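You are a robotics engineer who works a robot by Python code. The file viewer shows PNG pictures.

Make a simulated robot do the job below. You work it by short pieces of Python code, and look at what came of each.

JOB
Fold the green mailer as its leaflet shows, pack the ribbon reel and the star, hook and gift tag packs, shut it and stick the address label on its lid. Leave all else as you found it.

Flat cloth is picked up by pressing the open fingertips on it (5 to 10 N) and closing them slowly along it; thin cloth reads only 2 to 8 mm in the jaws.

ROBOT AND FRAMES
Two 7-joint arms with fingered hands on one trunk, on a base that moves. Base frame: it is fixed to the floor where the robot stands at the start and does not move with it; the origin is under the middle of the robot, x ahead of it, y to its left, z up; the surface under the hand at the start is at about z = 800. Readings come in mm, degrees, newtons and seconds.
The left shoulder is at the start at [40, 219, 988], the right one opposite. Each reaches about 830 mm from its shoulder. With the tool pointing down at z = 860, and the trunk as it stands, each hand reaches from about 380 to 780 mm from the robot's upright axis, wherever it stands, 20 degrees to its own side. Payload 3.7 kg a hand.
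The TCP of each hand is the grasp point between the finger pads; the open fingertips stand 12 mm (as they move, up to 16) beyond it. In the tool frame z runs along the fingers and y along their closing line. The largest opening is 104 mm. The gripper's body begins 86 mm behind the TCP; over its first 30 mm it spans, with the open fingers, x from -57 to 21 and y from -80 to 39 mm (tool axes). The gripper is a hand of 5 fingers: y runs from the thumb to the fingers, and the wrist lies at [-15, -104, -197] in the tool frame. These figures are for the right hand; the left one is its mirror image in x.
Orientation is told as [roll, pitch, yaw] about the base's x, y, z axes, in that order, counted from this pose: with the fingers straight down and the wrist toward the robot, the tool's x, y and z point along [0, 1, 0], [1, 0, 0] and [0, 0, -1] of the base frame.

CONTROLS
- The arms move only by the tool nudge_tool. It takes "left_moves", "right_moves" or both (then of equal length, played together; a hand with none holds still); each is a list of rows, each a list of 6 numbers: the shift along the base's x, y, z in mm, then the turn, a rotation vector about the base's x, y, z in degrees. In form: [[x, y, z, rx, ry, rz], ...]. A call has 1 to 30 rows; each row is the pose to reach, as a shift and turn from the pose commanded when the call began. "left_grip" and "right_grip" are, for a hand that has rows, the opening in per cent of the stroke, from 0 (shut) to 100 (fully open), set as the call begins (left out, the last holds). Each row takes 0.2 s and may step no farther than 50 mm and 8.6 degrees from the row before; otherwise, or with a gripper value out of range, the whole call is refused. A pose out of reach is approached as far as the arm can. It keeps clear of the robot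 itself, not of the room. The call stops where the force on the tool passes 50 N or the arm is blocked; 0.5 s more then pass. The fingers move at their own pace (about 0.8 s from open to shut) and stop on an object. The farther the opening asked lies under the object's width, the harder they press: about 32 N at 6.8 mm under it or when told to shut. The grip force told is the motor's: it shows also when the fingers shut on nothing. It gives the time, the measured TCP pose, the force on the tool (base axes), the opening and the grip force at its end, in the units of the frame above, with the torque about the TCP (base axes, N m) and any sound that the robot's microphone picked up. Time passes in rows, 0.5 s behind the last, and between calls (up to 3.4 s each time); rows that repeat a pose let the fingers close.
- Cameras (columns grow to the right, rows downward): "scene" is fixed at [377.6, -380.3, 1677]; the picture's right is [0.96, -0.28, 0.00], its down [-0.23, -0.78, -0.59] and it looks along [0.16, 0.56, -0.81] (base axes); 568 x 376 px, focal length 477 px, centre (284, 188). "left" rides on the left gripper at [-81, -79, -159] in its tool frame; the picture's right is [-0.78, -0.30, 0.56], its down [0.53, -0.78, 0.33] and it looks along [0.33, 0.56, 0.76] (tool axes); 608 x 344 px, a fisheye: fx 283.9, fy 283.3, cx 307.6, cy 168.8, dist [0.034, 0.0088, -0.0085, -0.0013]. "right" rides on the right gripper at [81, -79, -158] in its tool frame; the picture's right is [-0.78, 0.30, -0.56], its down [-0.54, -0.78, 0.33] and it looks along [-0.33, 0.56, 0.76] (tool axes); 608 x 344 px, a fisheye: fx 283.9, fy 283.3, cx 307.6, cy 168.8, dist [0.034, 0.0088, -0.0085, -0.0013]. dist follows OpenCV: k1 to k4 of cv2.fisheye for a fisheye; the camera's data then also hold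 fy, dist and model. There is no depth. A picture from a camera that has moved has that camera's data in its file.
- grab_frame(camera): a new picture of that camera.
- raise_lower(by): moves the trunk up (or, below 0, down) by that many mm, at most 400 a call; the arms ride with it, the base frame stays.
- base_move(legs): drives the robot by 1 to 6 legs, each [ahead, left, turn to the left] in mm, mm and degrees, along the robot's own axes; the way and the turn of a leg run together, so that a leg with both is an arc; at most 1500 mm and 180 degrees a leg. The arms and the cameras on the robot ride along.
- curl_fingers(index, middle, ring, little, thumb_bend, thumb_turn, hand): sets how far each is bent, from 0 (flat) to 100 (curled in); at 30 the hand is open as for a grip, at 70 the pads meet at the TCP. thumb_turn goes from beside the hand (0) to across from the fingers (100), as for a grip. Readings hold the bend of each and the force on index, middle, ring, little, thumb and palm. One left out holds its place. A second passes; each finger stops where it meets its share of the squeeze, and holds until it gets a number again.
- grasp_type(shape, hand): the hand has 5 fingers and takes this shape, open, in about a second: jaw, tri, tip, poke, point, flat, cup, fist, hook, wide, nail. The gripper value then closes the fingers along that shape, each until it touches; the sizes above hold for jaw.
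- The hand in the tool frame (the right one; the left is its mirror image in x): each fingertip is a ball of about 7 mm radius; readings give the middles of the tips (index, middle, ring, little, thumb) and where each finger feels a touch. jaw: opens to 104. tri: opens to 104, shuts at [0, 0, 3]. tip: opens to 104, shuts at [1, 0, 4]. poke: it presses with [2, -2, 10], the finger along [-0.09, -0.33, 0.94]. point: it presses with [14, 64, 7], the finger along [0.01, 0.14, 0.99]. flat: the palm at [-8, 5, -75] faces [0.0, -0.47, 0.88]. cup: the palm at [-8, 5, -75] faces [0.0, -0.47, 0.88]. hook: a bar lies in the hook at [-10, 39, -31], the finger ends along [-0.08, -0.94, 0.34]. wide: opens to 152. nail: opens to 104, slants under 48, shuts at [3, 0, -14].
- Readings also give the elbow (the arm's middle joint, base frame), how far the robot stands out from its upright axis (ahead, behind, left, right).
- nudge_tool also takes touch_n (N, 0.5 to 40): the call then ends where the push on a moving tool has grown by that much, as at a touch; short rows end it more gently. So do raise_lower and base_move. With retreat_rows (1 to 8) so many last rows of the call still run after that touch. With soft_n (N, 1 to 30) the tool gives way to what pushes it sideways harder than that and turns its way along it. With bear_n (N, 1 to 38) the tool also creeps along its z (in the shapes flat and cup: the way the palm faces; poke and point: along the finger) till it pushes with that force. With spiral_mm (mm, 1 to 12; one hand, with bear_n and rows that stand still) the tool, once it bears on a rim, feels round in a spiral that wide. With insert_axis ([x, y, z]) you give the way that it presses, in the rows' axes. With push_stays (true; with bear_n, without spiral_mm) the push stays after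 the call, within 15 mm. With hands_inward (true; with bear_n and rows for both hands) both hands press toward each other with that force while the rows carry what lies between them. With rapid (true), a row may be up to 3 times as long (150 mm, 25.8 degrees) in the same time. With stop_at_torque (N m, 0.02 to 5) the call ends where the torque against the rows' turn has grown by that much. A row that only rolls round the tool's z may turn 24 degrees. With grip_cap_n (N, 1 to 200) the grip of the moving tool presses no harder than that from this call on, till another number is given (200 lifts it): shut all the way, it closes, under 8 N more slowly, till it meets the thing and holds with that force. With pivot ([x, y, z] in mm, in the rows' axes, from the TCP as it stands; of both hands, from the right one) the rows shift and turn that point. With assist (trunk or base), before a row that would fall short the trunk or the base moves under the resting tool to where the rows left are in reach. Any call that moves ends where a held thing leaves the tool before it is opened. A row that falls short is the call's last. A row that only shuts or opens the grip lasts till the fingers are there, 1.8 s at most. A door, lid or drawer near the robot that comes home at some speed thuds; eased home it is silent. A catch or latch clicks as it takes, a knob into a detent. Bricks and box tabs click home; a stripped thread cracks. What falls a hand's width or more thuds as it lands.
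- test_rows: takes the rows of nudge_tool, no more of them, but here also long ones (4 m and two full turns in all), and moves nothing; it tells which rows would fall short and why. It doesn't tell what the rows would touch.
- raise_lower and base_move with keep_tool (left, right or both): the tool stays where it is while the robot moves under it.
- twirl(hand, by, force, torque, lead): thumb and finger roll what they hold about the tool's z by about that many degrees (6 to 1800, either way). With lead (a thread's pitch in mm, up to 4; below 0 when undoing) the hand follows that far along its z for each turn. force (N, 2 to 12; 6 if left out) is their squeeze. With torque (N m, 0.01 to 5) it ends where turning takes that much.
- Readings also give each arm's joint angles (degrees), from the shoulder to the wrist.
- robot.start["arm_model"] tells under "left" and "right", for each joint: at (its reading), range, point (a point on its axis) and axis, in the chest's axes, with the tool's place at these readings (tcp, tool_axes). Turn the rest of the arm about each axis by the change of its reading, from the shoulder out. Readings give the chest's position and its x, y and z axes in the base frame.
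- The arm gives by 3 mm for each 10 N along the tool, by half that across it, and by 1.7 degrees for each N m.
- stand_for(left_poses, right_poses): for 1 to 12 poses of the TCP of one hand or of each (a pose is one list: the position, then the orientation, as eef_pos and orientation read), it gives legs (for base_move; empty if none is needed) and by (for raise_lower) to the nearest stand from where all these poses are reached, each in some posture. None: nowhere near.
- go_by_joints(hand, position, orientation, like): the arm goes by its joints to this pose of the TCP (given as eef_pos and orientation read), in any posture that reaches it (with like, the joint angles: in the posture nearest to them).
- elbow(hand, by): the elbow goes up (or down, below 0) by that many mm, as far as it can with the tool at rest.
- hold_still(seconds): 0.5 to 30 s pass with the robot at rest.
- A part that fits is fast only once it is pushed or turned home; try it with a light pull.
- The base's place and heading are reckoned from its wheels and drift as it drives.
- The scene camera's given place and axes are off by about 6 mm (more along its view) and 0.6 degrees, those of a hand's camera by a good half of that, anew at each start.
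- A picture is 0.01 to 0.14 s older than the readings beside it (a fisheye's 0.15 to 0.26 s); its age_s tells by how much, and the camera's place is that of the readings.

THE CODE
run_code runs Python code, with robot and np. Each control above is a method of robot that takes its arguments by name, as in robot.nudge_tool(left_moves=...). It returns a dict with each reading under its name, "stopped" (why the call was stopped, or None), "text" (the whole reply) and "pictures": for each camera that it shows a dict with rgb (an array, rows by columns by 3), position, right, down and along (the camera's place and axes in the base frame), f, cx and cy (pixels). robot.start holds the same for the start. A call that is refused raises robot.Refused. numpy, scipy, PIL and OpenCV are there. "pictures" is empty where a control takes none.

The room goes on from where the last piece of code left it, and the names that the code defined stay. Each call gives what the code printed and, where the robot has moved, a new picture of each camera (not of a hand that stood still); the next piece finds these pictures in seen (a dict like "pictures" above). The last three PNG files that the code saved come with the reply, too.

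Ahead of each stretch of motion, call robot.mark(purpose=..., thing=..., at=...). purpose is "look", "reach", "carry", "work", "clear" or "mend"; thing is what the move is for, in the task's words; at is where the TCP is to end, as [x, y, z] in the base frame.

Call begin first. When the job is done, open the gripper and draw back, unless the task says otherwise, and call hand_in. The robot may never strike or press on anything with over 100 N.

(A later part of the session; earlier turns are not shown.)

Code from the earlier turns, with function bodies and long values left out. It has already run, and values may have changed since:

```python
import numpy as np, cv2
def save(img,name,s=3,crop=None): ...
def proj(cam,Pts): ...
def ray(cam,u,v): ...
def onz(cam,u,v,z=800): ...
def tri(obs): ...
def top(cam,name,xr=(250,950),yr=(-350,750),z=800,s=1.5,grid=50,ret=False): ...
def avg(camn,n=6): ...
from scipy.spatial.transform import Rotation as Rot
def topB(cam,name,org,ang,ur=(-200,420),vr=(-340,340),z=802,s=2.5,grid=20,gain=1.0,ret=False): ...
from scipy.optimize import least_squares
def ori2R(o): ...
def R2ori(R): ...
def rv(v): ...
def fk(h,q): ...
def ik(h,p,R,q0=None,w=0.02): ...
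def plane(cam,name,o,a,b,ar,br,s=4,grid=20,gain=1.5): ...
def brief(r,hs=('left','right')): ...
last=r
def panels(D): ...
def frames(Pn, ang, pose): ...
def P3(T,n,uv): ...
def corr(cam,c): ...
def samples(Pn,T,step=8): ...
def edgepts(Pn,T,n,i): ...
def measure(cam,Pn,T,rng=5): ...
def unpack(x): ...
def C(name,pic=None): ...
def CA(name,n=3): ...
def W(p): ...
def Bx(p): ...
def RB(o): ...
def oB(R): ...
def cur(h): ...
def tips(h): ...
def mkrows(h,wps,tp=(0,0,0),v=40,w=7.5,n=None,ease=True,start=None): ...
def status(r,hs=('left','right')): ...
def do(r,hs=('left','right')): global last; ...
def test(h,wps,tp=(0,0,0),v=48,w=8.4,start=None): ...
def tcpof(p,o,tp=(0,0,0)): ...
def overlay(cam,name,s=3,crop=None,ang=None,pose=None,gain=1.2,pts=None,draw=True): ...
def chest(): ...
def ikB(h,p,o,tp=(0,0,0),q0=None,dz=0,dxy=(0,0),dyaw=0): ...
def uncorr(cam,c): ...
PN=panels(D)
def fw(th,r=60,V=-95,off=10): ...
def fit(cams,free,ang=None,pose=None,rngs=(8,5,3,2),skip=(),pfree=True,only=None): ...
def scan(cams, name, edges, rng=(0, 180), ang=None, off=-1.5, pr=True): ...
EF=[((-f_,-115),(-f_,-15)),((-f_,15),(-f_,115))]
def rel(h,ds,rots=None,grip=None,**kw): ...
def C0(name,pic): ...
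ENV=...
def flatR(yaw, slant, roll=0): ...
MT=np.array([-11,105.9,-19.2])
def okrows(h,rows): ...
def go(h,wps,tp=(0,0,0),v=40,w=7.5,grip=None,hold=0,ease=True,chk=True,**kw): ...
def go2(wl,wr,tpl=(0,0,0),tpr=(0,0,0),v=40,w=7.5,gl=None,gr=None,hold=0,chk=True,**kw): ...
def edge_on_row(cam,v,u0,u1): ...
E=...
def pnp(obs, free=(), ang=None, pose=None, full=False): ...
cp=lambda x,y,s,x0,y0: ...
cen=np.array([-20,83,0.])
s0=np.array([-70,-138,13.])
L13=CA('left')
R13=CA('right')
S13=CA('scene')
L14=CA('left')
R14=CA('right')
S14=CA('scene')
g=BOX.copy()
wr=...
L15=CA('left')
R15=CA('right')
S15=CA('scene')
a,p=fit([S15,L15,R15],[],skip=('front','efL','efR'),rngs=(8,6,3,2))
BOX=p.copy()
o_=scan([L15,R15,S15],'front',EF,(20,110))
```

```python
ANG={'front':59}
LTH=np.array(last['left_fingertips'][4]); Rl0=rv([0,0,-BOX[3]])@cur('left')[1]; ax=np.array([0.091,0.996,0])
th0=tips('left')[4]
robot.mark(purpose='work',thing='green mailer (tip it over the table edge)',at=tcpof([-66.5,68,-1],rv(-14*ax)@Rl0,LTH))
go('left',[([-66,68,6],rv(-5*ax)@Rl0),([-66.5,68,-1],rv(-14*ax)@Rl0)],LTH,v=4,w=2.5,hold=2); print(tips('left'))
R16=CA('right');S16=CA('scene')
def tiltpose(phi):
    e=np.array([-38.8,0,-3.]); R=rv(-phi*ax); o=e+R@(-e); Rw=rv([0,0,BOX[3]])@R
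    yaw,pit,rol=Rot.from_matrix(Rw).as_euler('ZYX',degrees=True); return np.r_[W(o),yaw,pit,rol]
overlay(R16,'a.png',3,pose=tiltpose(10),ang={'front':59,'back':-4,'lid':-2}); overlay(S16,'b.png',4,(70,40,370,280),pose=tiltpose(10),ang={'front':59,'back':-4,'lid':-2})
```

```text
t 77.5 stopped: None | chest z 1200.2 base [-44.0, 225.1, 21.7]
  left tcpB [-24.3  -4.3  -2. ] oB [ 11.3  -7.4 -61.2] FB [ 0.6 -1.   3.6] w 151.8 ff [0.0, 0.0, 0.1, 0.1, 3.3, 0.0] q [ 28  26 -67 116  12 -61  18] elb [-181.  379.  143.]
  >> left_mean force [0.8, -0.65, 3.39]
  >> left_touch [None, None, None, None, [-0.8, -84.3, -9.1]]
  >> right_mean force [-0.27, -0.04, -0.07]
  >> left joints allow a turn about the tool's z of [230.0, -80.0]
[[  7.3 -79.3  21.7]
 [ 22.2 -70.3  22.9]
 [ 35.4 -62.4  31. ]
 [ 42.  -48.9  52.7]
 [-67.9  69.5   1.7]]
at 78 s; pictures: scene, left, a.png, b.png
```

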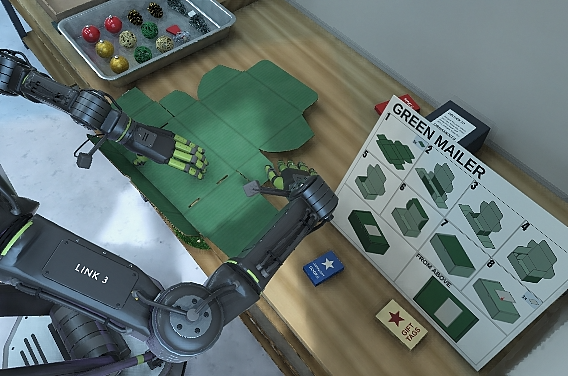

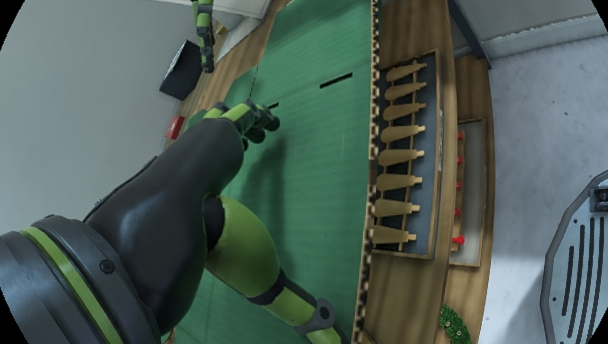

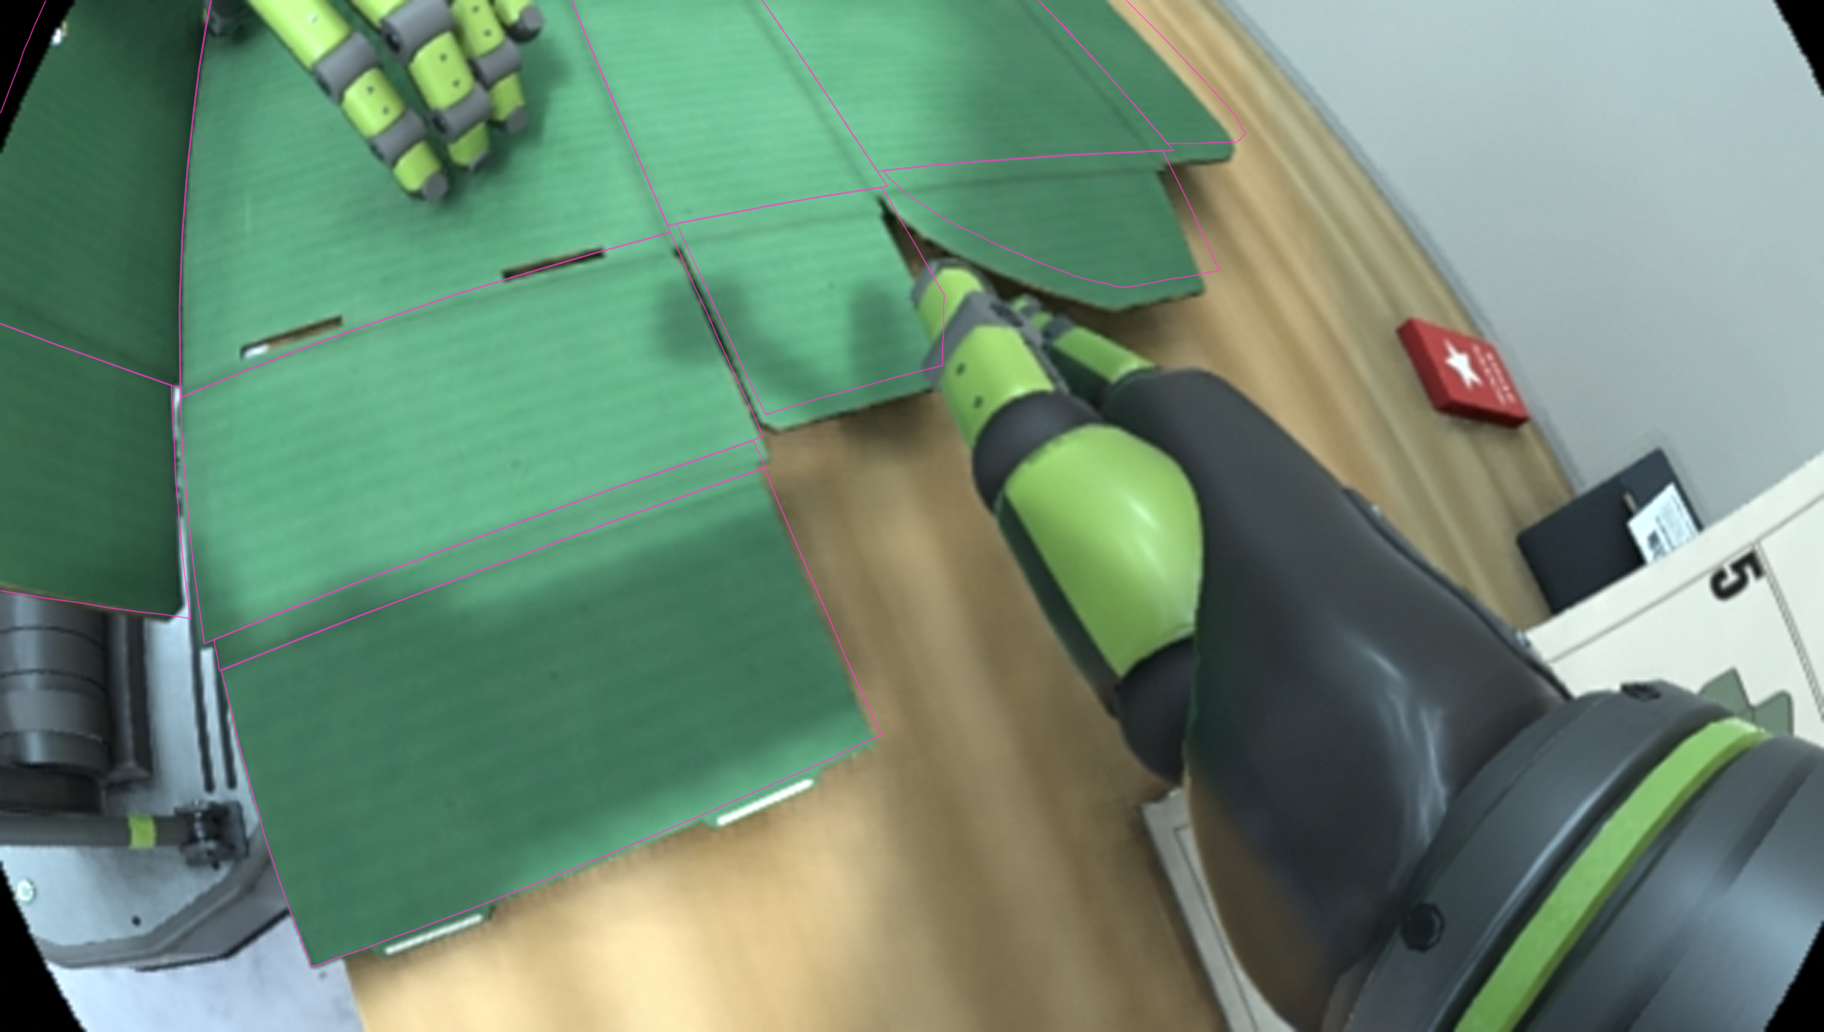

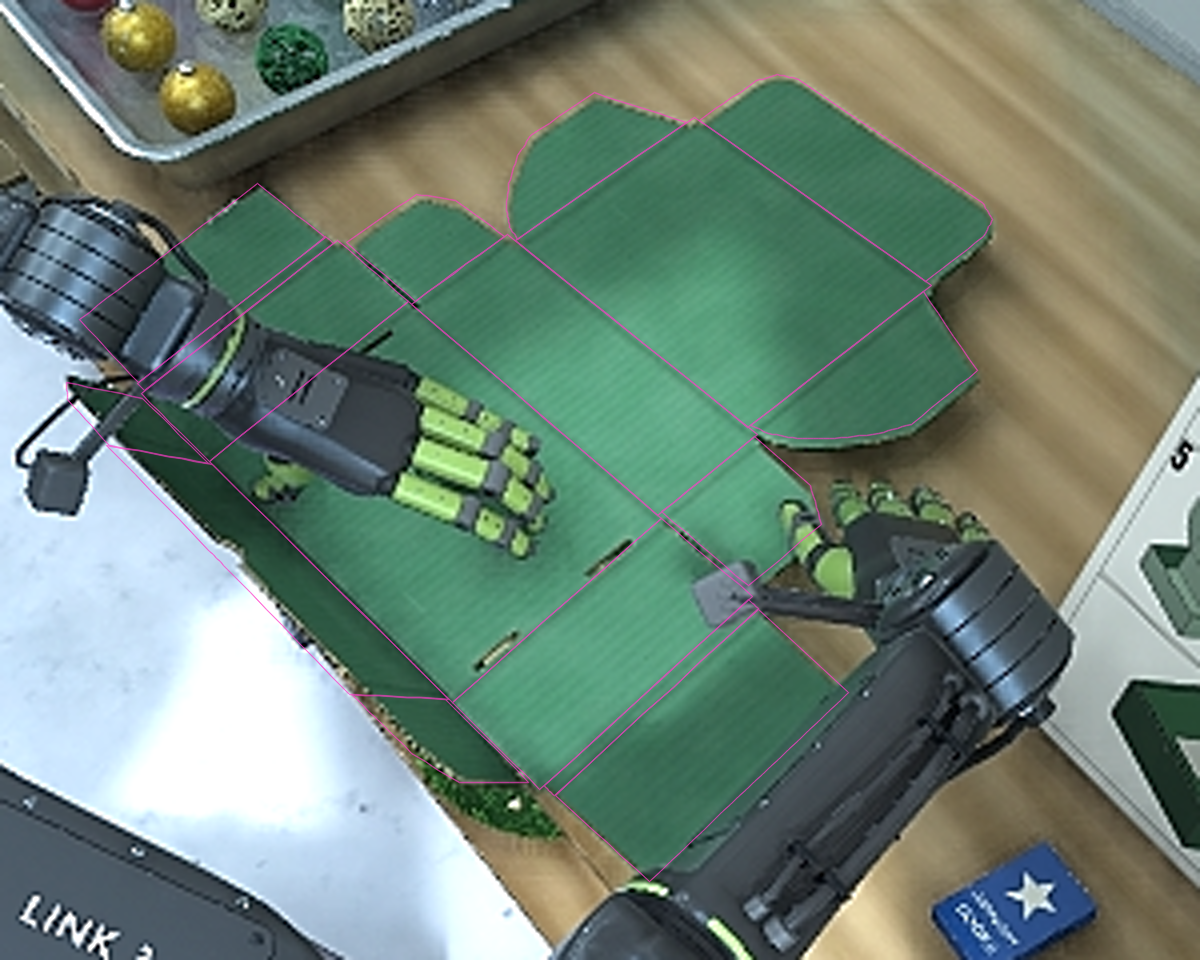

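```python
def fit2(cams,free,ang,pose,rngs=(8,5,3,2),skip=(),sg0=(5,5,5,2,5,5),sa=15):
    ang=dict(ang); z0=np.r_[pose,[ang.get(k,0) for k in free]]; z=z0.copy(); sg=np.r_[sg0,np.full(len(free),sa)]
    def un(z):
        a=dict(ang); a.update(zip(free,z[6:])); return a,z[:6]
    for rng in rngs:
        a,p=un(z); T=frames(PN,a,p)
        OB=[[o for o in measure(c,PN,T,rng) if o[0][:2] not in('so','ss') and o[0] not in skip] for c in cams]
        def res(z):
            a,p=un(z); T=frames(PN,a,p); out=[(z-z0)/sg]
            for c,ob in zip(cams,OB):
                cache={}
                for o in ob:
                    if o[:2] not in cache: cache[o[:2]]=proj(c,edgepts(PN,T,o[0],o[1])[0])
                out.append([(cache[o[:2]][o[2]]-o[3])@o[4]/0.7 for o in ob])
            return np.concatenate(out)
        s=least_squares(res,z,loss='cauchy'); z=s.x
    a,p=un(z); print('n',[len(o) for o in OB],'med',round(float(np.median(abs(s.fun))*.7),2),p,{k:round(float(v),1) for k,v in a.items()}); return a,p
L16=CA('left')
a,p=fit2([S16,R16,L16],['back','lid','tuck','wR','soR'],{'front':59,'back':-4,'lid':-2},tiltpose(9),rngs=(10,7,5,3,2),skip=('front','efL','efR'))
T=frames(PN,a,p); print(Bx(P3(T,'wR',PN['wR'][3]))); print(Bx(P3(T,'ebR',PN['ebR'][3])))
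print(Bx(tri([(R16,*cp(1117,309,3,0,0)),(S16,*cp(917,428,4,70,40))])[0]),Bx(tri([(R16,*cp(1203,291,3,0,0)),(S16,*cp(977,376,4,70,40))])[0]))
print('leaflet',Bx(ENV['leaf']),'tray',Bx(ENV['tray']))
```

```text
n [152, 91, 34] med 0.23 [337.4 358.6 807.8  27.9  -6.1   0.1] {'front': 59.0, 'back': -2.1, 'lid': 0.2, 'tuck': 2.2, 'wR': -0.2, 'soR': 0.1}
[[ 156.5 -109.5   18.4]
 [ 159.6 -121.5   18.6]
 [ 168.6 -136.5   19.2]
 [ 183.6 -152.4   20.2]
 [ 203.6 -168.4   21.6]
 [ 221.6 -177.1   22.8]
 [ 276.4 -176.9   26.8]
 [ 299.1 -109.    28.7]]
[[  80.7 -117.7   13.1]
 [  81.  -191.    13. ]
 [ 136.9 -190.8   16.9]
 [ 150.7 -166.8   17.9]
 [ 152.6 -117.4   18.1]]
[ 227.2 -175.5   22. ] [ 280.7 -173.4   24. ]
leaflet [[ 143.1 -333.8    0. ]
 [ 293.6 -345.8  257. ]
 [  98.3 -749.7    0. ]] tray [[  7.1 287.7  55. ]
 [414.2 260.5  55. ]]
at 78 s; pictures: none, as the robot has not moved
```

```python
Rb=rv([0,0,BOX[3]]); piv=(cur('left')[1]@LTH).round(1).tolist()
rows=[np.r_[0,0,-2.4*s,Rb@(-3*s*ax)].round(2).tolist() for s in (0.5,1,1)]
do(robot.nudge_tool(left_moves=rows,pivot=piv),('left',)); print(tips('left'))
R17=CA('right');S17=CA('scene')
a,p=fit2([S17,R17],['back','lid','tuck','wR'],{'front':59,'back':-2},tiltpose(10),rngs=(10,7,5,3,2),skip=('front','efL','efR'))
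T=frames(PN,a,p); wz=Bx(P3(T,'wR',PN['wR'][3])); print(wz[3:7]); print(Bx(P3(T,'ebR',PN['ebR'][3]))[2:4])
if 28<wz[5,2]<55:
    robot.mark(purpose='reach',thing='right wing of the lid (to raise the back wall)',at=tcpof([218,-152,8],flatR(54,31,13),MT))
    go('right',[([184,-200,22],flatR(53,31,14)),([196,-186,9],flatR(54,31,13)),([218,-152,8],flatR(54,31,13))],MT,v=14,w=4,hold=1); print(tips('right'))
```

```text
t 78.6 stopped: None | chest z 1200.2 base [-44.1, 225.1, 21.7]
  left tcpB [-24.3  -4.5  -1.9] oB [ 14.3  -9.1 -61.6] FB [-0.5 -0.3  3.3] w 151.8 ff [0.0, 0.0, 0.0, 0.0, 3.5, 0.0] q [ 27  26 -68 117   7 -60  19] elb [-186.  381.  137.]
  >> left_touch [None, None, None, None, [-0.3, -85.0, -10.6]]
  >> left joints allow a turn about the tool's z of [240.0, -80.0]
[[  5.8 -79.4  23.7]
 [ 20.5 -70.4  25.8]
 [ 33.3 -62.5  34.7]
 [ 38.5 -49.   56.7]
 [-68.2  69.5  -0.2]]
n [155, 93] med 0.1 [337.2 358.1 810.   27.8  -9.2  -0.7] {'front': 59.0, 'back': -2.2, 'lid': -0.2, 'tuck': -0.1, 'wR': 0.0}
[[ 181.5 -153.1   34.4]
 [ 201.4 -169.1   37. ]
 [ 219.2 -177.9   39.3]
 [ 273.8 -177.8   45.9]]
[[ 134.9 -191.4   29.2]
 [ 148.8 -167.4   30.6]]
t 81.0 stopped: None | chest z 1200.2 base [-44.1, 225.1, 21.7]
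  right tcpB [ 136.2 -219.9  -15.1] oB [11.2 -3.2 46.6] FB [ 0.4 -0.8 -0.4] w 0.0 ff [0.1, 0.1, 0.1, 0.1, 0.1, 0.1] q [ 49  37 -55  58  97 -58 -50] elb [-192. -362.  234.]
  >> left_touch [None, None, None, None, [-0.8, -84.1, -8.9]]
  >> right joints allow a turn about the tool's z of [160.0, -30.0]
[[ 194.  -148.9   12.7]
 [ 216.9 -153.8    4.4]
 [ 229.8 -174.9    7.7]
 [ 232.2 -207.4   14.5]
 [ 150.4 -159.9   41.4]]
at 81 s; pictures: scene, right
```

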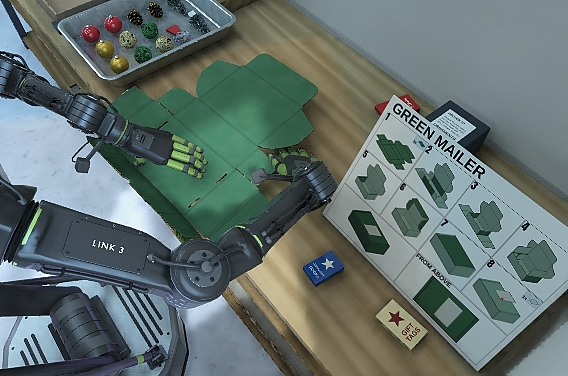

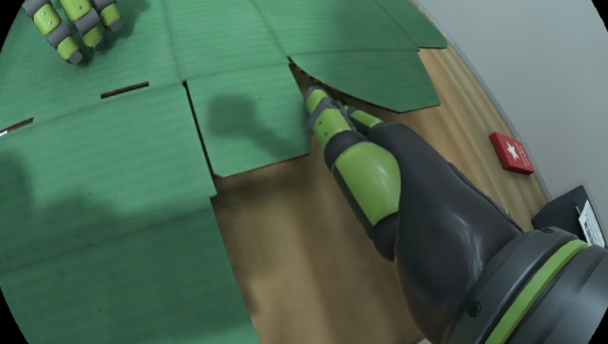

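```python
robot.mark(purpose='work',thing='back wall of the green mailer (fold up)',at=tcpof([222,-142,16],flatR(61,26,12),MT))
go('right',[([222,-142,14],flatR(61,26,12))],MT,v=8,w=3); print(tips('right'))
go('left',[([-66.5,68.5,9],rv(0.5*ax)@Rl0)],LTH,v=4,w=4.5)
rel('left',[[0,0,0]]*4,bear_n=25,push_stays=True); print(tips('left'),last['right_ft_force'],last.get('right_touch'))
R18=CA('right');S18=CA('scene');L18=CA('left')
a,p=fit([S18,R18,L18],['back','lid','wR'],ang={'front':59,'back':14,'wR':6},skip=('front','efL','efR'),rngs=(14,10,6,3,2))
overlay(R18,'a.png',2,ang=a,pose=p)
```

```text
t 82.3 stopped: None | chest z 1198.6 base [-44.0, 225.1, 21.7]
  right tcpB [ 148.7 -215.2  -17.7] oB [11.2 -8.3 54.1] FB [0.8 0.4 0.2] w 0.0 ff [0.1, 0.1, 0.0, 0.0, 0.1, 0.0] q [ 52  31 -51  44 103 -64 -68] elb [-169. -335.  232.]
  >> left_touch [None, None, None, None, [-0.9, -83.7, -9.9]]
  >> right joints allow a turn about the tool's z of [170.0, -10.0]
[[ 195.1 -139.5   18.1]
 [ 218.8 -140.8   10.9]
 [ 234.1 -160.3   13.7]
 [ 240.5 -192.6   18.5]
 [ 151.8 -158.    43.4]]
t 83.8 stopped: None | chest z 1198.6 base [-44.1, 225.1, 21.7]
  left tcpB [-24.8  -3.9  -5. ] oB [ -0.5  -1.1 -60.3] FB [-0.9  0.2  5.8] w 151.8 ff [0.0, 5.4, 0.0, 0.0, 0.1, 0.1] q [ 33  26 -65 111  32 -63  16] elb [-155.  377.  154.]
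  >> left_touch [None, [16.9, 89.5, -8.3], None, None, None]
  >> right_touch [[14.4, 80.6, -42.7], None, None, None, None]
  >> left joints allow a turn about the tool's z of [190.0, -90.0]
t 85.2 stopped: None | chest z 1198.8 base [-44.0, 225.2, 21.8]
  left tcpB [-21.8  -4.1  -9.1] oB [ -0.2  -1.4 -60.1] FB [ 0.1  2.9 22.8] w 151.8 ff [0.1, 11.7, 0.1, 0.1, 11.4, 0.1] q [ 32  25 -65 110  31 -62  15] elb [-161.  377.  154.]
  >> left_mean force [-0.97, 2.39, 16.39]
  >> left_still pressing with 25
  >> left_touch [None, [11.0, 88.8, -6.9], None, None, [0.3, -84.8, -11.2]]
  >> right_mean force [0.85, -0.83, -2.72]
  >> right_touch [[15.3, 86.7, -45.8], None, None, None, None]
  >> left joints allow a turn about the tool's z of [190.0, -90.0]
[[ 14.6 -78.9   7.4]
 [ 29.9 -70.8   7.2]
 [ 44.  -61.8  10.1]
 [ 55.2 -48.1  29.7]
 [-63.5  69.4   4.6]] [1.5, -0.3, -2.2] [[15.3, 86.7, -45.8], None, None, None, None]
n [133, 76, 52] med 0.23 [338.6 360.4 803.   29.5] {'front': 59.0, 'back': 11.5, 'wR': 23.9, 'lid': 3.0}
at 85 s; pictures: scene, right, left, a.png
```

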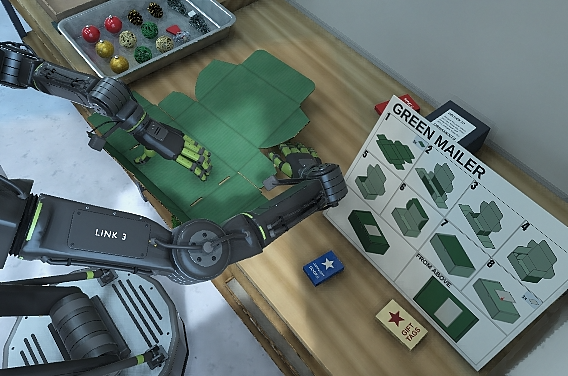

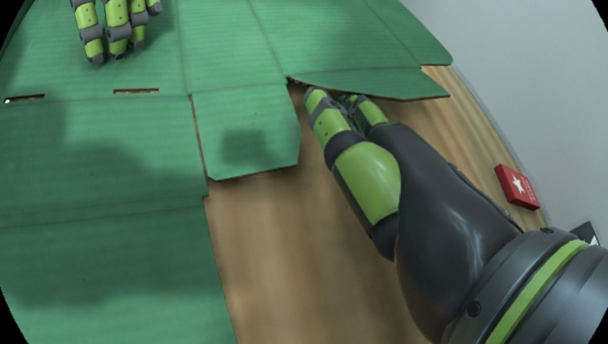

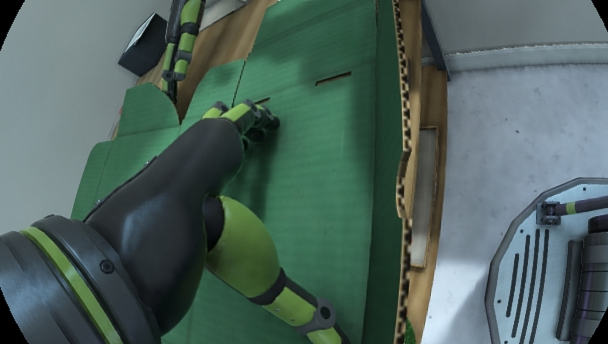

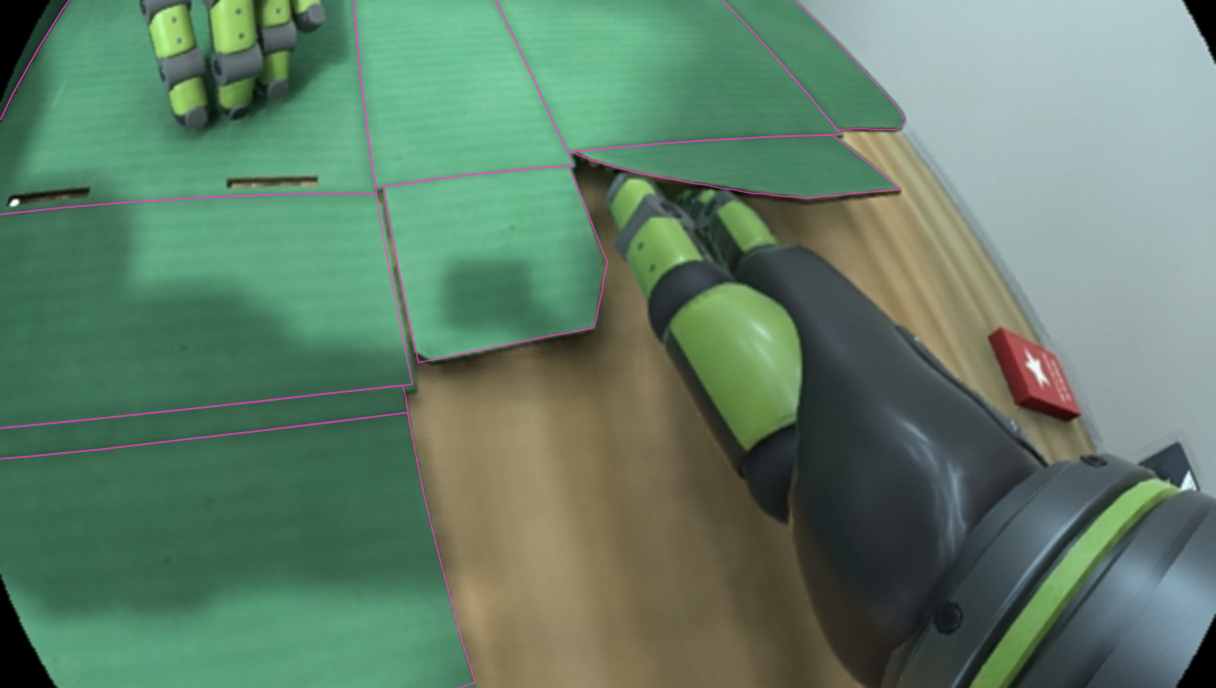

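```python
BOX=p.copy(); ANG=a
def bw(th,r=138,V=-100,off=20):
    t=np.radians(th); return [78+r*np.cos(t)+off*np.sin(t),V,r*np.sin(t)-off*np.cos(t)]
wr=[([216,-122,14],flatR(63,21,10)),([215,-102,22],flatR(64,18,10)),(bw(30,138,-96,18),flatR(68,17,10)),(bw(48,138,-95,20),flatR(74,17,10)),(bw(65,138,-95,23),flatR(79,17,10)),(bw(82,138,-95,25),flatR(82,17,10))]
for w_ in wr[1::2]: print(ikB('right',*w_,MT))
robot.mark(purpose='work',thing='back wall of the green mailer (fold up)',at=tcpof(*wr[-1],MT))
go('right',wr,MT,v=13,w=4,hold=2); print(tips('right'))
R19=CA('right');S19=CA('scene');L19=CA('left')
overlay(R19,'a.png',2,ang={'front':59,'back':80,'wR':15,'lid':3}); overlay(S19,'b.png',4,(70,0,370,260),ang={'front':59,'back':80,'wR':15,'lid':3})
```

```text
q [ 51  24 -47  36 108 -66 -81] err 0.0 elbow [-166. -299.  221.] wrist [ 112. -333.  131.]
q [ 55  28 -49  44 109 -77 -78] err 0.0 elbow [-165. -322.  243.] wrist [ 123. -342.  193.]
q [ 53  38 -49  62 112 -82 -73] err 0.0 elbow [-198. -362.  249.] wrist [  95. -349.  237.]
t 89.5 stopped: None | chest z 1199.1 base [-44.0, 225.1, 21.7]
  right tcpB [  85.8 -185.3   85.8] oB [  9.9 -17.4  76.1] FB [ 2.1 -0.6 -0.5] w 0.0 ff [2.7, 0.0, 0.1, 0.1, 1.9, 0.1] q [ 53  37 -48  62 112 -82 -73] elb [-198. -358.  253.]
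  >> left_mean force [0.34, 3.14, 24.53]
  >> left_still pressing with 25
  >> left_touch [None, [10.5, 87.7, -6.6], None, None, [-0.1, -85.0, -11.0]]
  >> right_mean force [1.59, 0.34, -0.46]
  >> right_touch [[18.2, 84.6, -35.8], None, None, None, [19.9, 25.3, -67.8]]
  >> right joints allow a turn about the tool's z of [240.0, -50.0]
[[  98.8 -100.7  139.9]
 [ 122.2  -95.6  132.1]
 [ 142.5 -108.5  132.5]
 [ 160.2 -136.6  134.2]
 [  64.9 -140.6  152.9]]
at 89 s; pictures: scene, right, a.png, b.png
```

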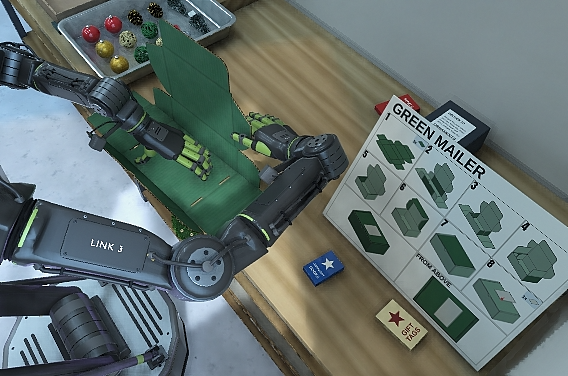

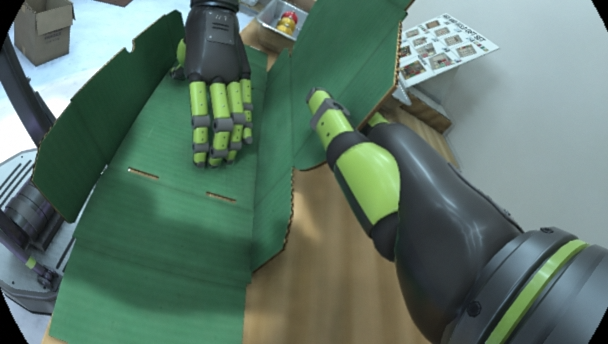

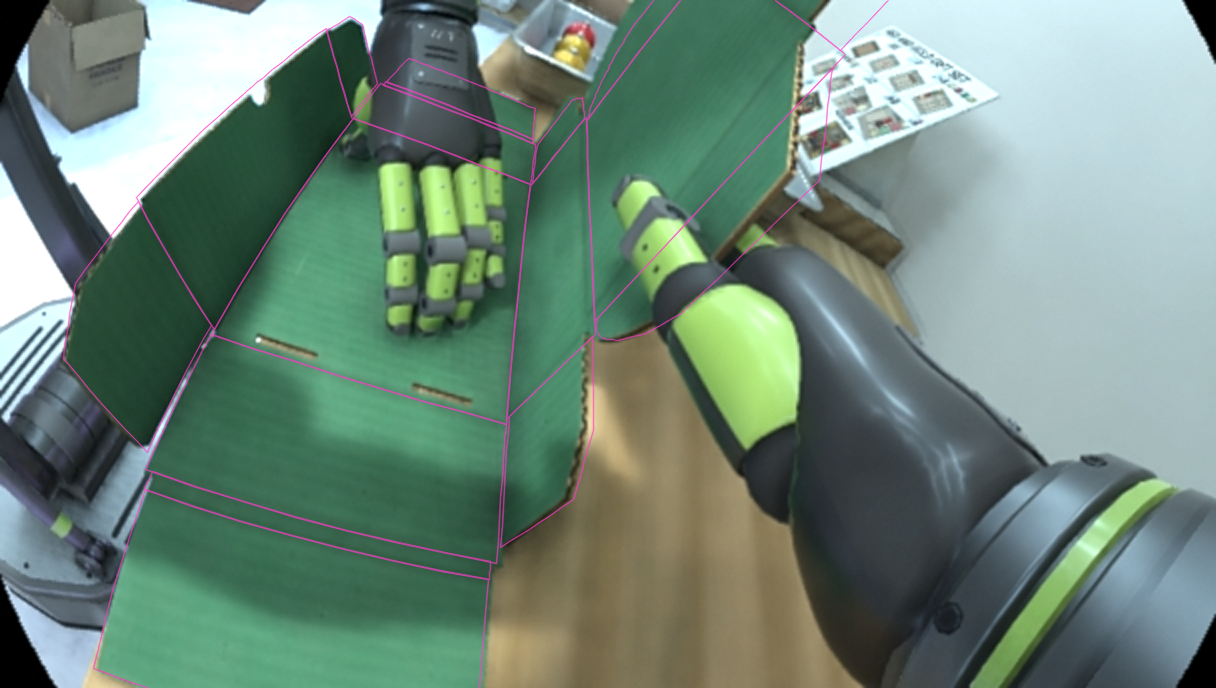

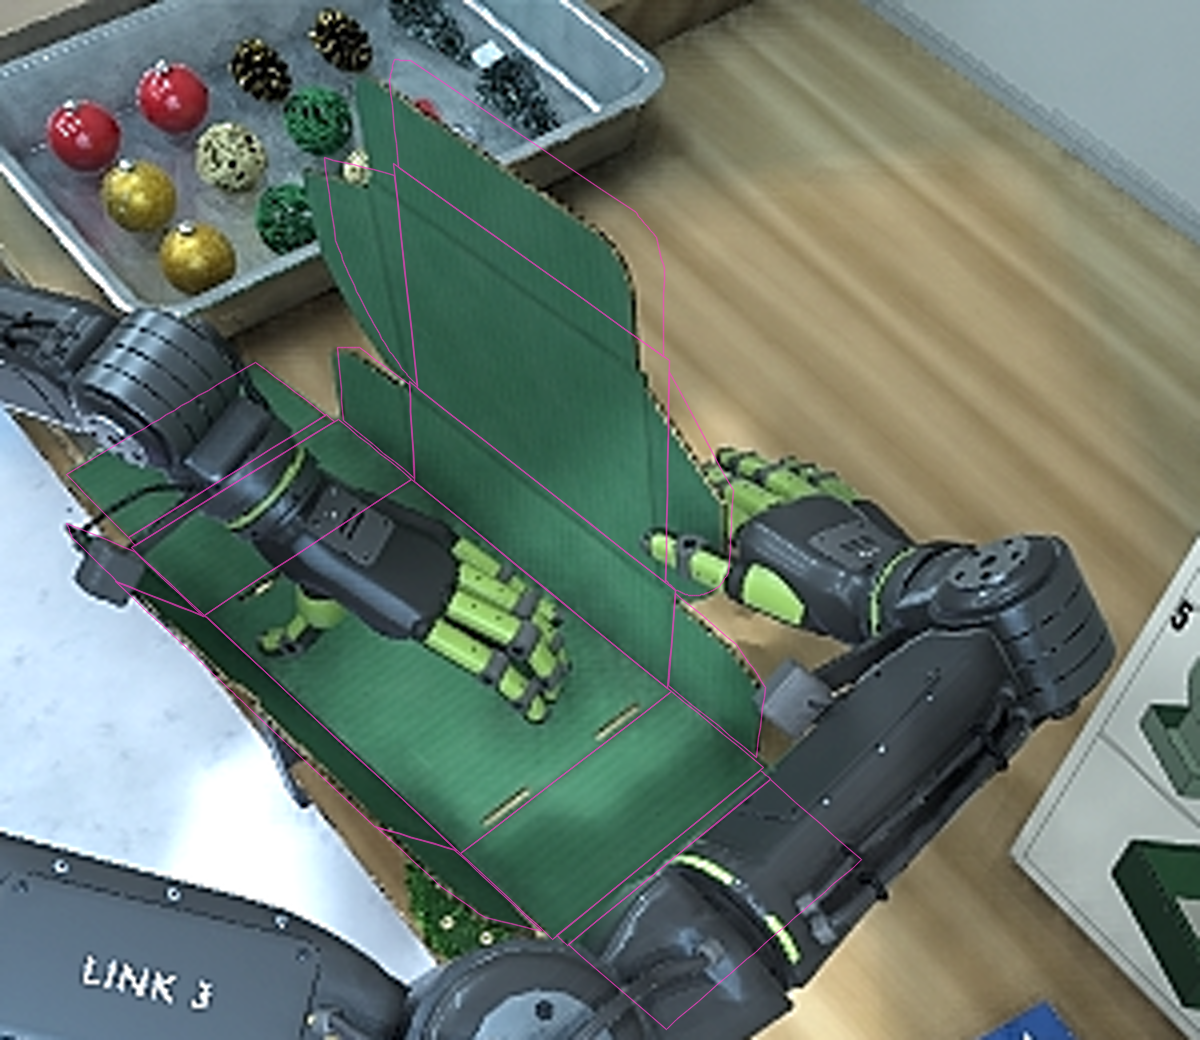

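```python
robot.mark(purpose='work',thing='back wall of the green mailer (ease back to move the holding hand)',at=tcpof(bw(36,138,-100,22),flatR(74,17,10),MT))
go('right',[(bw(60,138,-97,23),flatR(79,17,10)),(bw(36,138,-100,22),flatR(74,17,10))],MT,v=20,w=4,hold=2); print(tips('right'))
R20=CA('right');S20=CA('scene');L20=CA('left')
a,p=fit([S20,R20,L20],['back','lid','wR'],ang={'front':59,'back':38,'wR':15,'lid':0},skip=('front','efL','efR'),rngs=(14,10,6,3,2))
overlay(S20,'b.png',3,(70,0,370,260),ang=a,pose=p)
print('edge',Bx(E)[[0,3,5,10]],'tray',Bx(ENV['tray']))
print(ikB('left',[0,243,0],[-3,0,-22]))
```

```text
t 92.4 stopped: None | chest z 1199.0 base [-44.1, 225.2, 21.7]
  right tcpB [ 152.4 -184.1   15.5] oB [ 10.  -17.2  68.1] FB [ 0.5 -0.6 -1.4] w 0.0 ff [0.9, 0.0, 0.0, 0.0, 0.4, 0.0] q [ 60  20 -48  22 108 -80 -90] elb [-129. -278.  257.]
  >> left_mean force [0.8, 2.49, 23.85]
  >> left_still pressing with 25
  >> left_touch [None, [10.4, 86.7, -6.0], None, None, [0.7, -85.1, -11.7]]
  >> right_mean force [0.98, -0.31, -0.04]
  >> right_touch [[16.7, 48.2, -68.3], None, None, None, [32.0, 50.7, -47.1]]
  >> right joints allow a turn about the tool's z of [180.0, 0.0]
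[[ 178.1 -104.5   67.9]
 [ 201.9 -100.6   63.4]
 [ 219.3 -115.8   61.9]
 [ 233.  -146.1   63.6]
 [ 135.8 -136.2   83.3]]
n [137, 90, 55] med 0.39 [339.1 361.7 803.   29.8] {'front': 59.0, 'back': 43.7, 'wR': 20.9, 'lid': 0.4}
edge [[ -56.5 -132.8   -3. ]
 [ -40.1    4.4   -3. ]
 [ -32.2   69.9   -3. ]
 [ -77.6 -296.4   -3. ]] tray [[ 13.9 286.7  55. ]
 [420.  247.2  55. ]]
q [ 11  62 -45 126  25 -54  48] err 0.0 elbow [-247.  547.  244.] wrist [-87. 306. 196.]
at 92 s; pictures: scene, right, b.png
```

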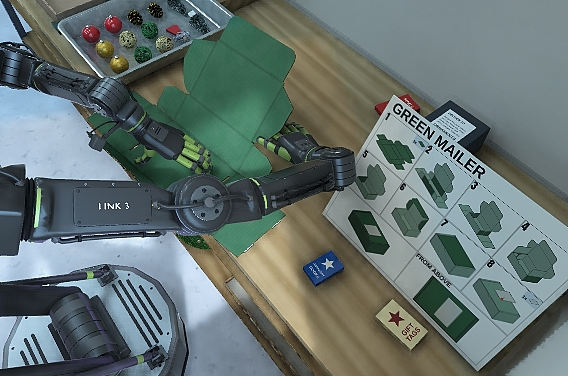

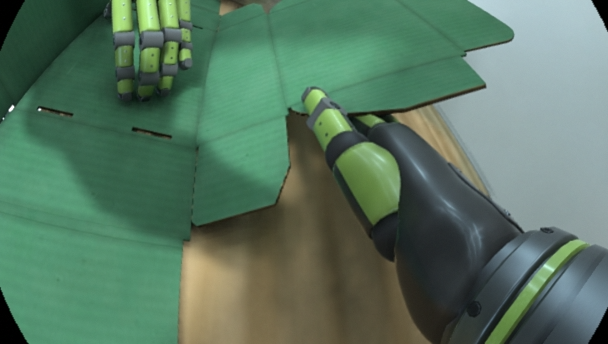

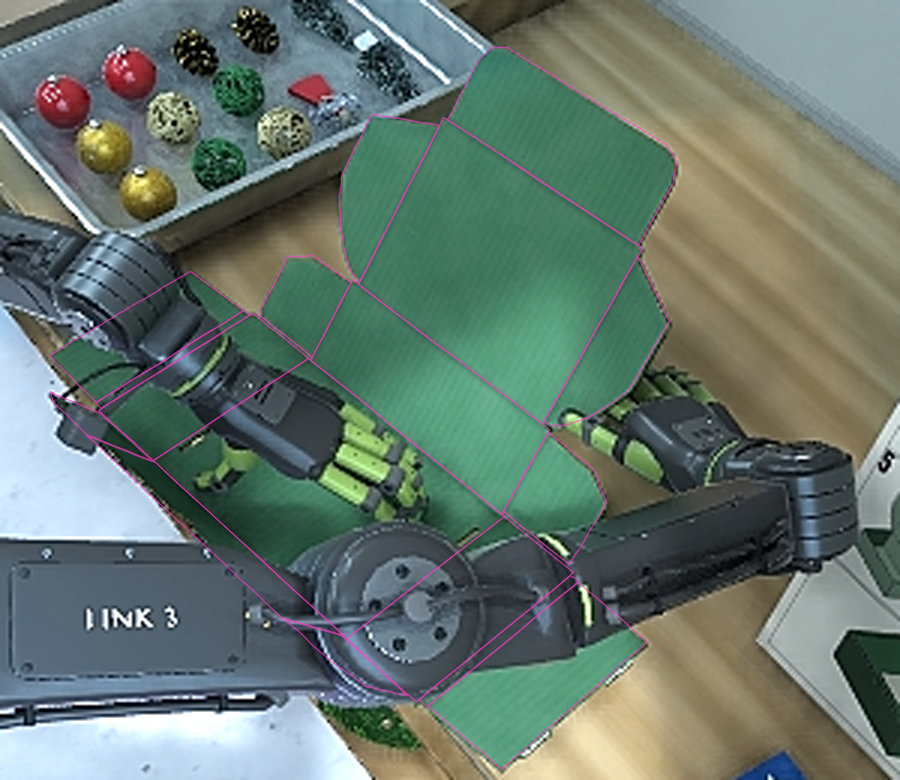

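```python
BOX=p.copy(); ANG=a
robot.mark(purpose='reach',thing='left side panel (hold down)',at=tcpof([-2,243,3],[-3,0,-22]))
go('left',[([-20,-2,8],[0,0,-60]),([-10,120,20],[-1,0,-42]),([-3,240,20],[-3,0,-22])],v=35,w=7,grip=80); print(tips('left'),last['left_fingertips'])
R21=CA('right');S21=CA('scene');L21=CA('left')
a,p=fit([S21,R21,L21],['back','lid','wR'],skip=('front','efL','efR'),rngs=(14,10,6,3,2))
overlay(L21,'b.png',2,ang=a,pose=p); BOX=p.copy(); ANG=a; print(tips('left')); print('edge',Bx(E)[[0,3,5,10]],'tray',Bx(ENV['tray']))
```

```text
t 94.7 stopped: stopped in row 9 (left hand): the held thing left the tool; the commanded pose is now the measured one | chest z 1197.6 base [-44.1, 225.2, 21.8]
  left tcpB [ -6.4 215.    8. ] oB [ -3.    0.8 -27.2] FB [-0.  -0.9  1.8] w 121.4 ff [0.0, 1.2, 0.0, 0.1, 0.0, 0.1] q [ 14  59 -45 128  28 -58  43] elb [-235.  536.  227.]
  >> left_touch [None, [15.8, 71.4, 7.2], None, None, None]
  >> right_touch [[18.3, 50.2, -69.8], None, None, None, [33.6, 54.8, -45.7]]
  >> left joints allow a turn about the tool's z of [220.0, -70.0]
  >> stopped in row 9 (left hand) the held thing left the tool; the commanded pose is now the measured one
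[[ 50.6 179.6   9.7]
 [ 59.3 193.5   6.4]
 [ 66.8 209.2  11.1]
 [ 72.6 224.1  30.2]
 [-66.5 245.8  12.9]] [[-5.6, 66.9, -2.3], [10.9, 68.3, 0.1], [28.0, 67.8, -5.5], [42.9, 65.8, -25.4], [-0.2, -67.6, -3.9]]
n [151, 104, 38] med 0.34 [339.9 363.  803.   29.8] {'front': 59.0, 'back': 43.8, 'wR': 20.3, 'lid': 2.2}
[[ 49.4 178.9   9.7]
 [ 58.1 192.8   6.4]
 [ 65.7 208.5  11.1]
 [ 71.4 223.4  30.2]
 [-67.7 245.2  12.9]]
edge [[ -59.6 -134.1   -3. ]
 [ -42.5    3.    -3. ]
 [ -34.3   68.4   -3. ]
 [ -81.6 -297.5   -3. ]] tray [[ 13.1 285.   55. ]
 [418.9 243.4  55. ]]
at 95 s; pictures: scene, right, left, b.png
```

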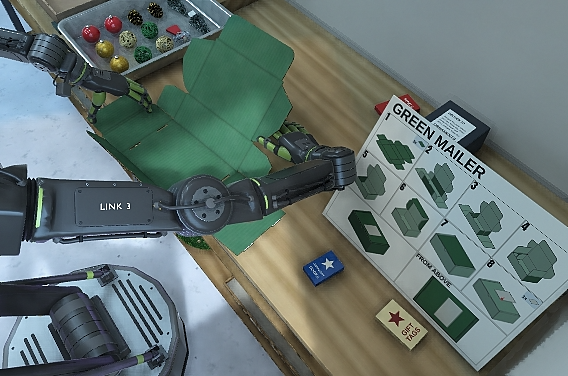

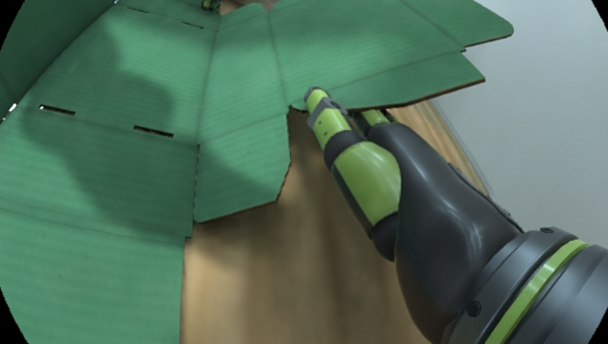

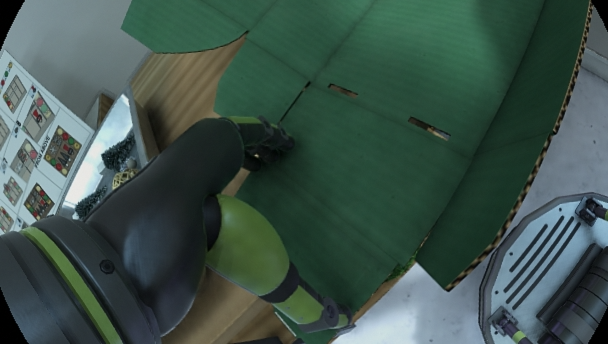

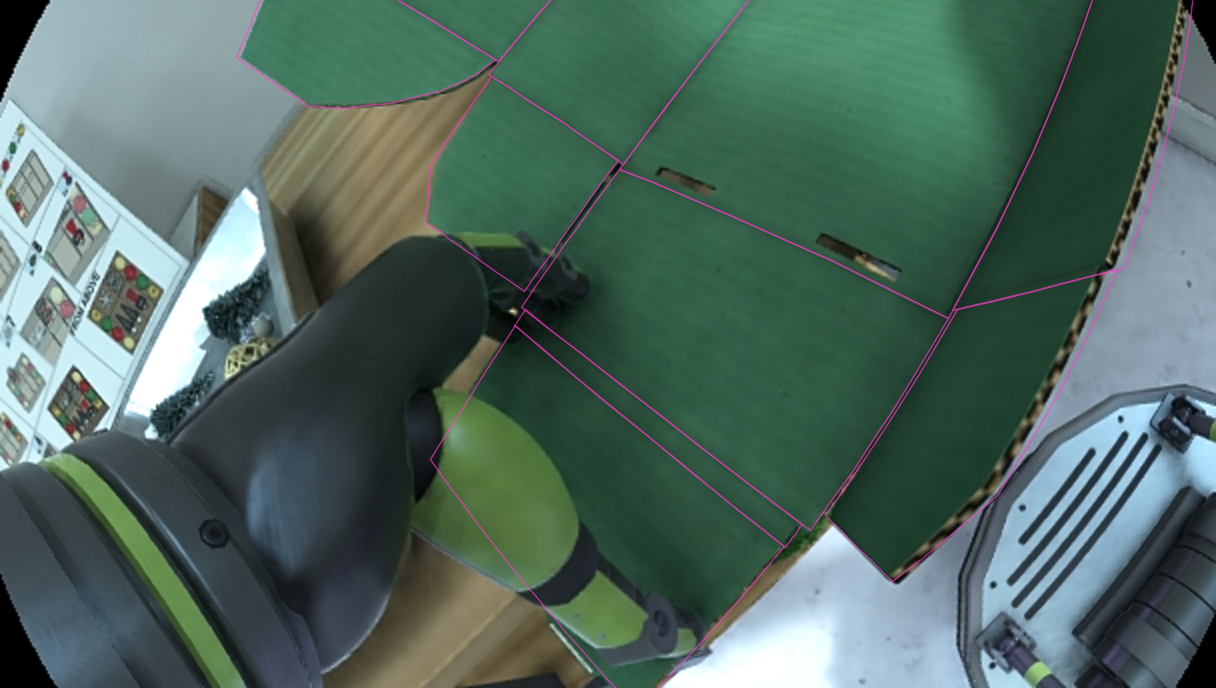

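```python
go('left',[([-4,228,14],[-3,0,-25]),([1,243,12],[-3,0,-22])],v=14,w=4)
robot.mark(purpose='work',thing='left side panel (hold down)',at=tcpof([1,243,3],[-3,0,-22]))
rel('left',[[0,0,-3]]+[[0,0,-5]]*5,bear_n=34,push_stays=True); print(tips('left'))
```

```text
t 96.8 stopped: None | chest z 1198.4 base [-44.0, 225.1, 21.7]
  left tcpB [  0.5 242.6  11.3] oB [ -3.    0.3 -22.2] FB [-0.2  0.5  1. ] w 123.3 ff [0.1, 0.0, 0.0, 0.0, 0.1, 0.0] q [ 11  63 -42 128  27 -56  47] elb [-247.  548.  243.]
  >> right_touch [[17.6, 52.7, -69.4], None, None, None, [33.7, 57.0, -46.0]]
  >> left joints allow a turn about the tool's z of [220.0, -70.0]
t 98.5 stopped: None | chest z 1198.9 base [-44.1, 225.1, 21.8]
  left tcpB [  2.  241.7   3.4] oB [ -2.1  -2.1 -21.8] FB [-8.2  6.4 35.2] w 122.6 ff [0.0, 23.2, 0.0, 0.0, 12.6, 0.0] q [  9  61 -42 127  22 -54  48] elb [-252.  548.  237.]
  >> left_mean force [-7.6, 0.69, 31.48]
  >> left_still pressing with 34
  >> left_touch [None, [15.1, 68.9, 6.9], None, None, [4.1, -75.0, 1.7]]
  >> right_mean force [0.69, -0.46, -0.2]
  >> right_touch [[18.0, 57.0, -64.6], None, None, None, [34.2, 57.9, -44.7]]
  >> left joints allow a turn about the tool's z of [220.0, -100.0]
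[[ 62.3 211.5   9.7]
 [ 67.3 228.3   5.8]
 [ 75.2 242.8  10.4]
 [ 78.5 258.3  29.6]
 [-63.2 267.5   5.2]]
at 98 s; pictures: scene, right, left
```

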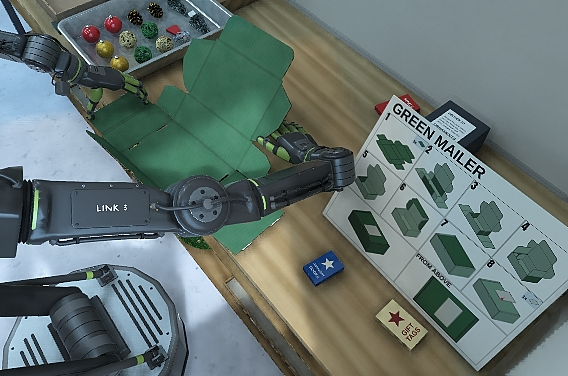

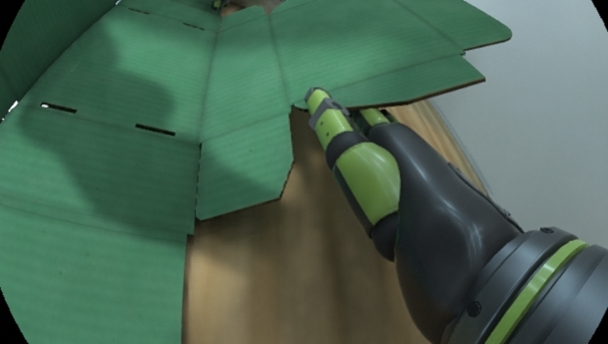

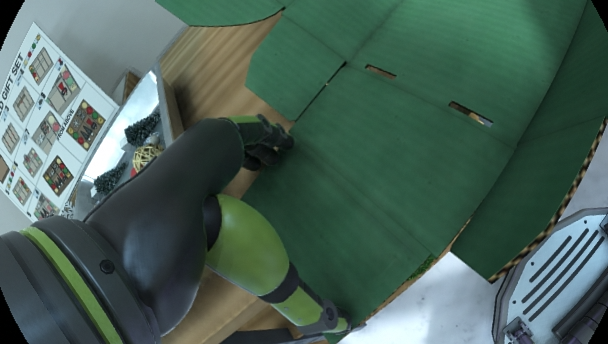

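```python
R22=CA('right');S22=CA('scene');L22=CA('left')
a,p=fit([S22,R22,L22],['back','lid','wR'],skip=('front','efL','efR'),rngs=(8,6,3,2)); BOX=p.copy(); ANG=a
def handpts(h,p,R,tp):
    P_=np.array(p)-R@np.array(tp); s=1 if h=='right' else -1
    pts=dict(thumb=[48.7*s,52,-45],cam=[81*s,-79,-158],wrist=[-15*s,-104,-197],index=[10*s,91,-18],little=[-53*s,73,-33],thumbbase=[25*s,0,-85])
    return {k:(P_+R@np.array(v)).round().tolist() for k,v in pts.items()}
w148=(bw(150,138,-97,25),flatR(84,19,-45)); print(handpts('right',*w148,MT)); print(ikB('right',*w148,MT))
wr=[(bw(60,138,-97,23),flatR(79,17,10)),(bw(82,138,-96,25),flatR(82,17,8)),(bw(108,138,-96,25),flatR(83,18,-12))]
robot.mark(purpose='work',thing='back wall of the green mailer (crease over)',at=tcpof(*w148,MT))
go('right',wr,MT,v=16,w=4,hold=2); print(tips('right'))
R23=CA('right');S23=CA('scene');L23=CA('left')
a,p=fit([S23,R23,L23],[],ang={'front':59,'back':108,'wR':20,'lid':6},only=('base','siR','siL'),rngs=(10,6,3,2))
overlay(S23,'a.png',4,(70,0,370,280),ang=a,pose=p); overlay(R23,'b.png',2,ang=a,pose=p)
```

```text
n [152, 108, 42] med 0.3 [337.  365.8 803.   29.5] {'front': 59.0, 'back': 43.1, 'wR': 21.8, 'lid': 2.4}
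{'thumb': [-72.0, -165.0, 64.0], 'cam': [-124.0, -326.0, 110.0], 'wrist': [-71.0, -346.0, 200.0], 'index': [-39.0, -114.0, 74.0], 'little': [3.0, -126.0, 125.0], 'thumbbase': [-63.0, -222.0, 103.0]}
q [  16   54  -28  101  108  -58 -120] err 0.0 elbow [-355. -418.  216.] wrist [ -71. -346.  200.]
t 102.0 stopped: None | chest z 1200.2 base [-44.0, 225.1, 21.7]
  right tcpB [  55.6 -193.6   88.9] oB [-11.5 -16.   89.6] FB [ 0.9 -0.9 -0.4] w 0.0 ff [1.8, 0.1, 0.0, 0.1, 0.3, 0.0] q [ 41  47 -41  84 108 -73 -84] elb [-260. -399.  239.]
  >> left_mean force [1.49, 2.32, 32.49]
  >> left_still pressing with 34
  >> left_touch [[-6.8, 66.6, 3.3], [10.0, 70.5, 4.3], None, None, [4.0, -74.0, 1.9]]
  >> right_mean force [1.66, 1.01, -0.57]
  >> right_touch [[17.5, 96.8, -22.8], None, None, None, None]
  >> right joints allow a turn about the tool's z of [160.0, -120.0]
[[  38.2 -106.8  136.8]
 [  63.6  -97.9  138.8]
 [  83.6 -107.8  145.1]
 [ 102.6 -133.2  155.2]
 [   6.1 -148.6  141.9]]
n [23, 21, 6] med 0.52 [333.3 371.6 803.   29.8] {'front': 59.0, 'back': 108.0, 'wR': 20.0, 'lid': 6.0}
at 102 s; pictures: scene, right, left, a.png, b.png
```

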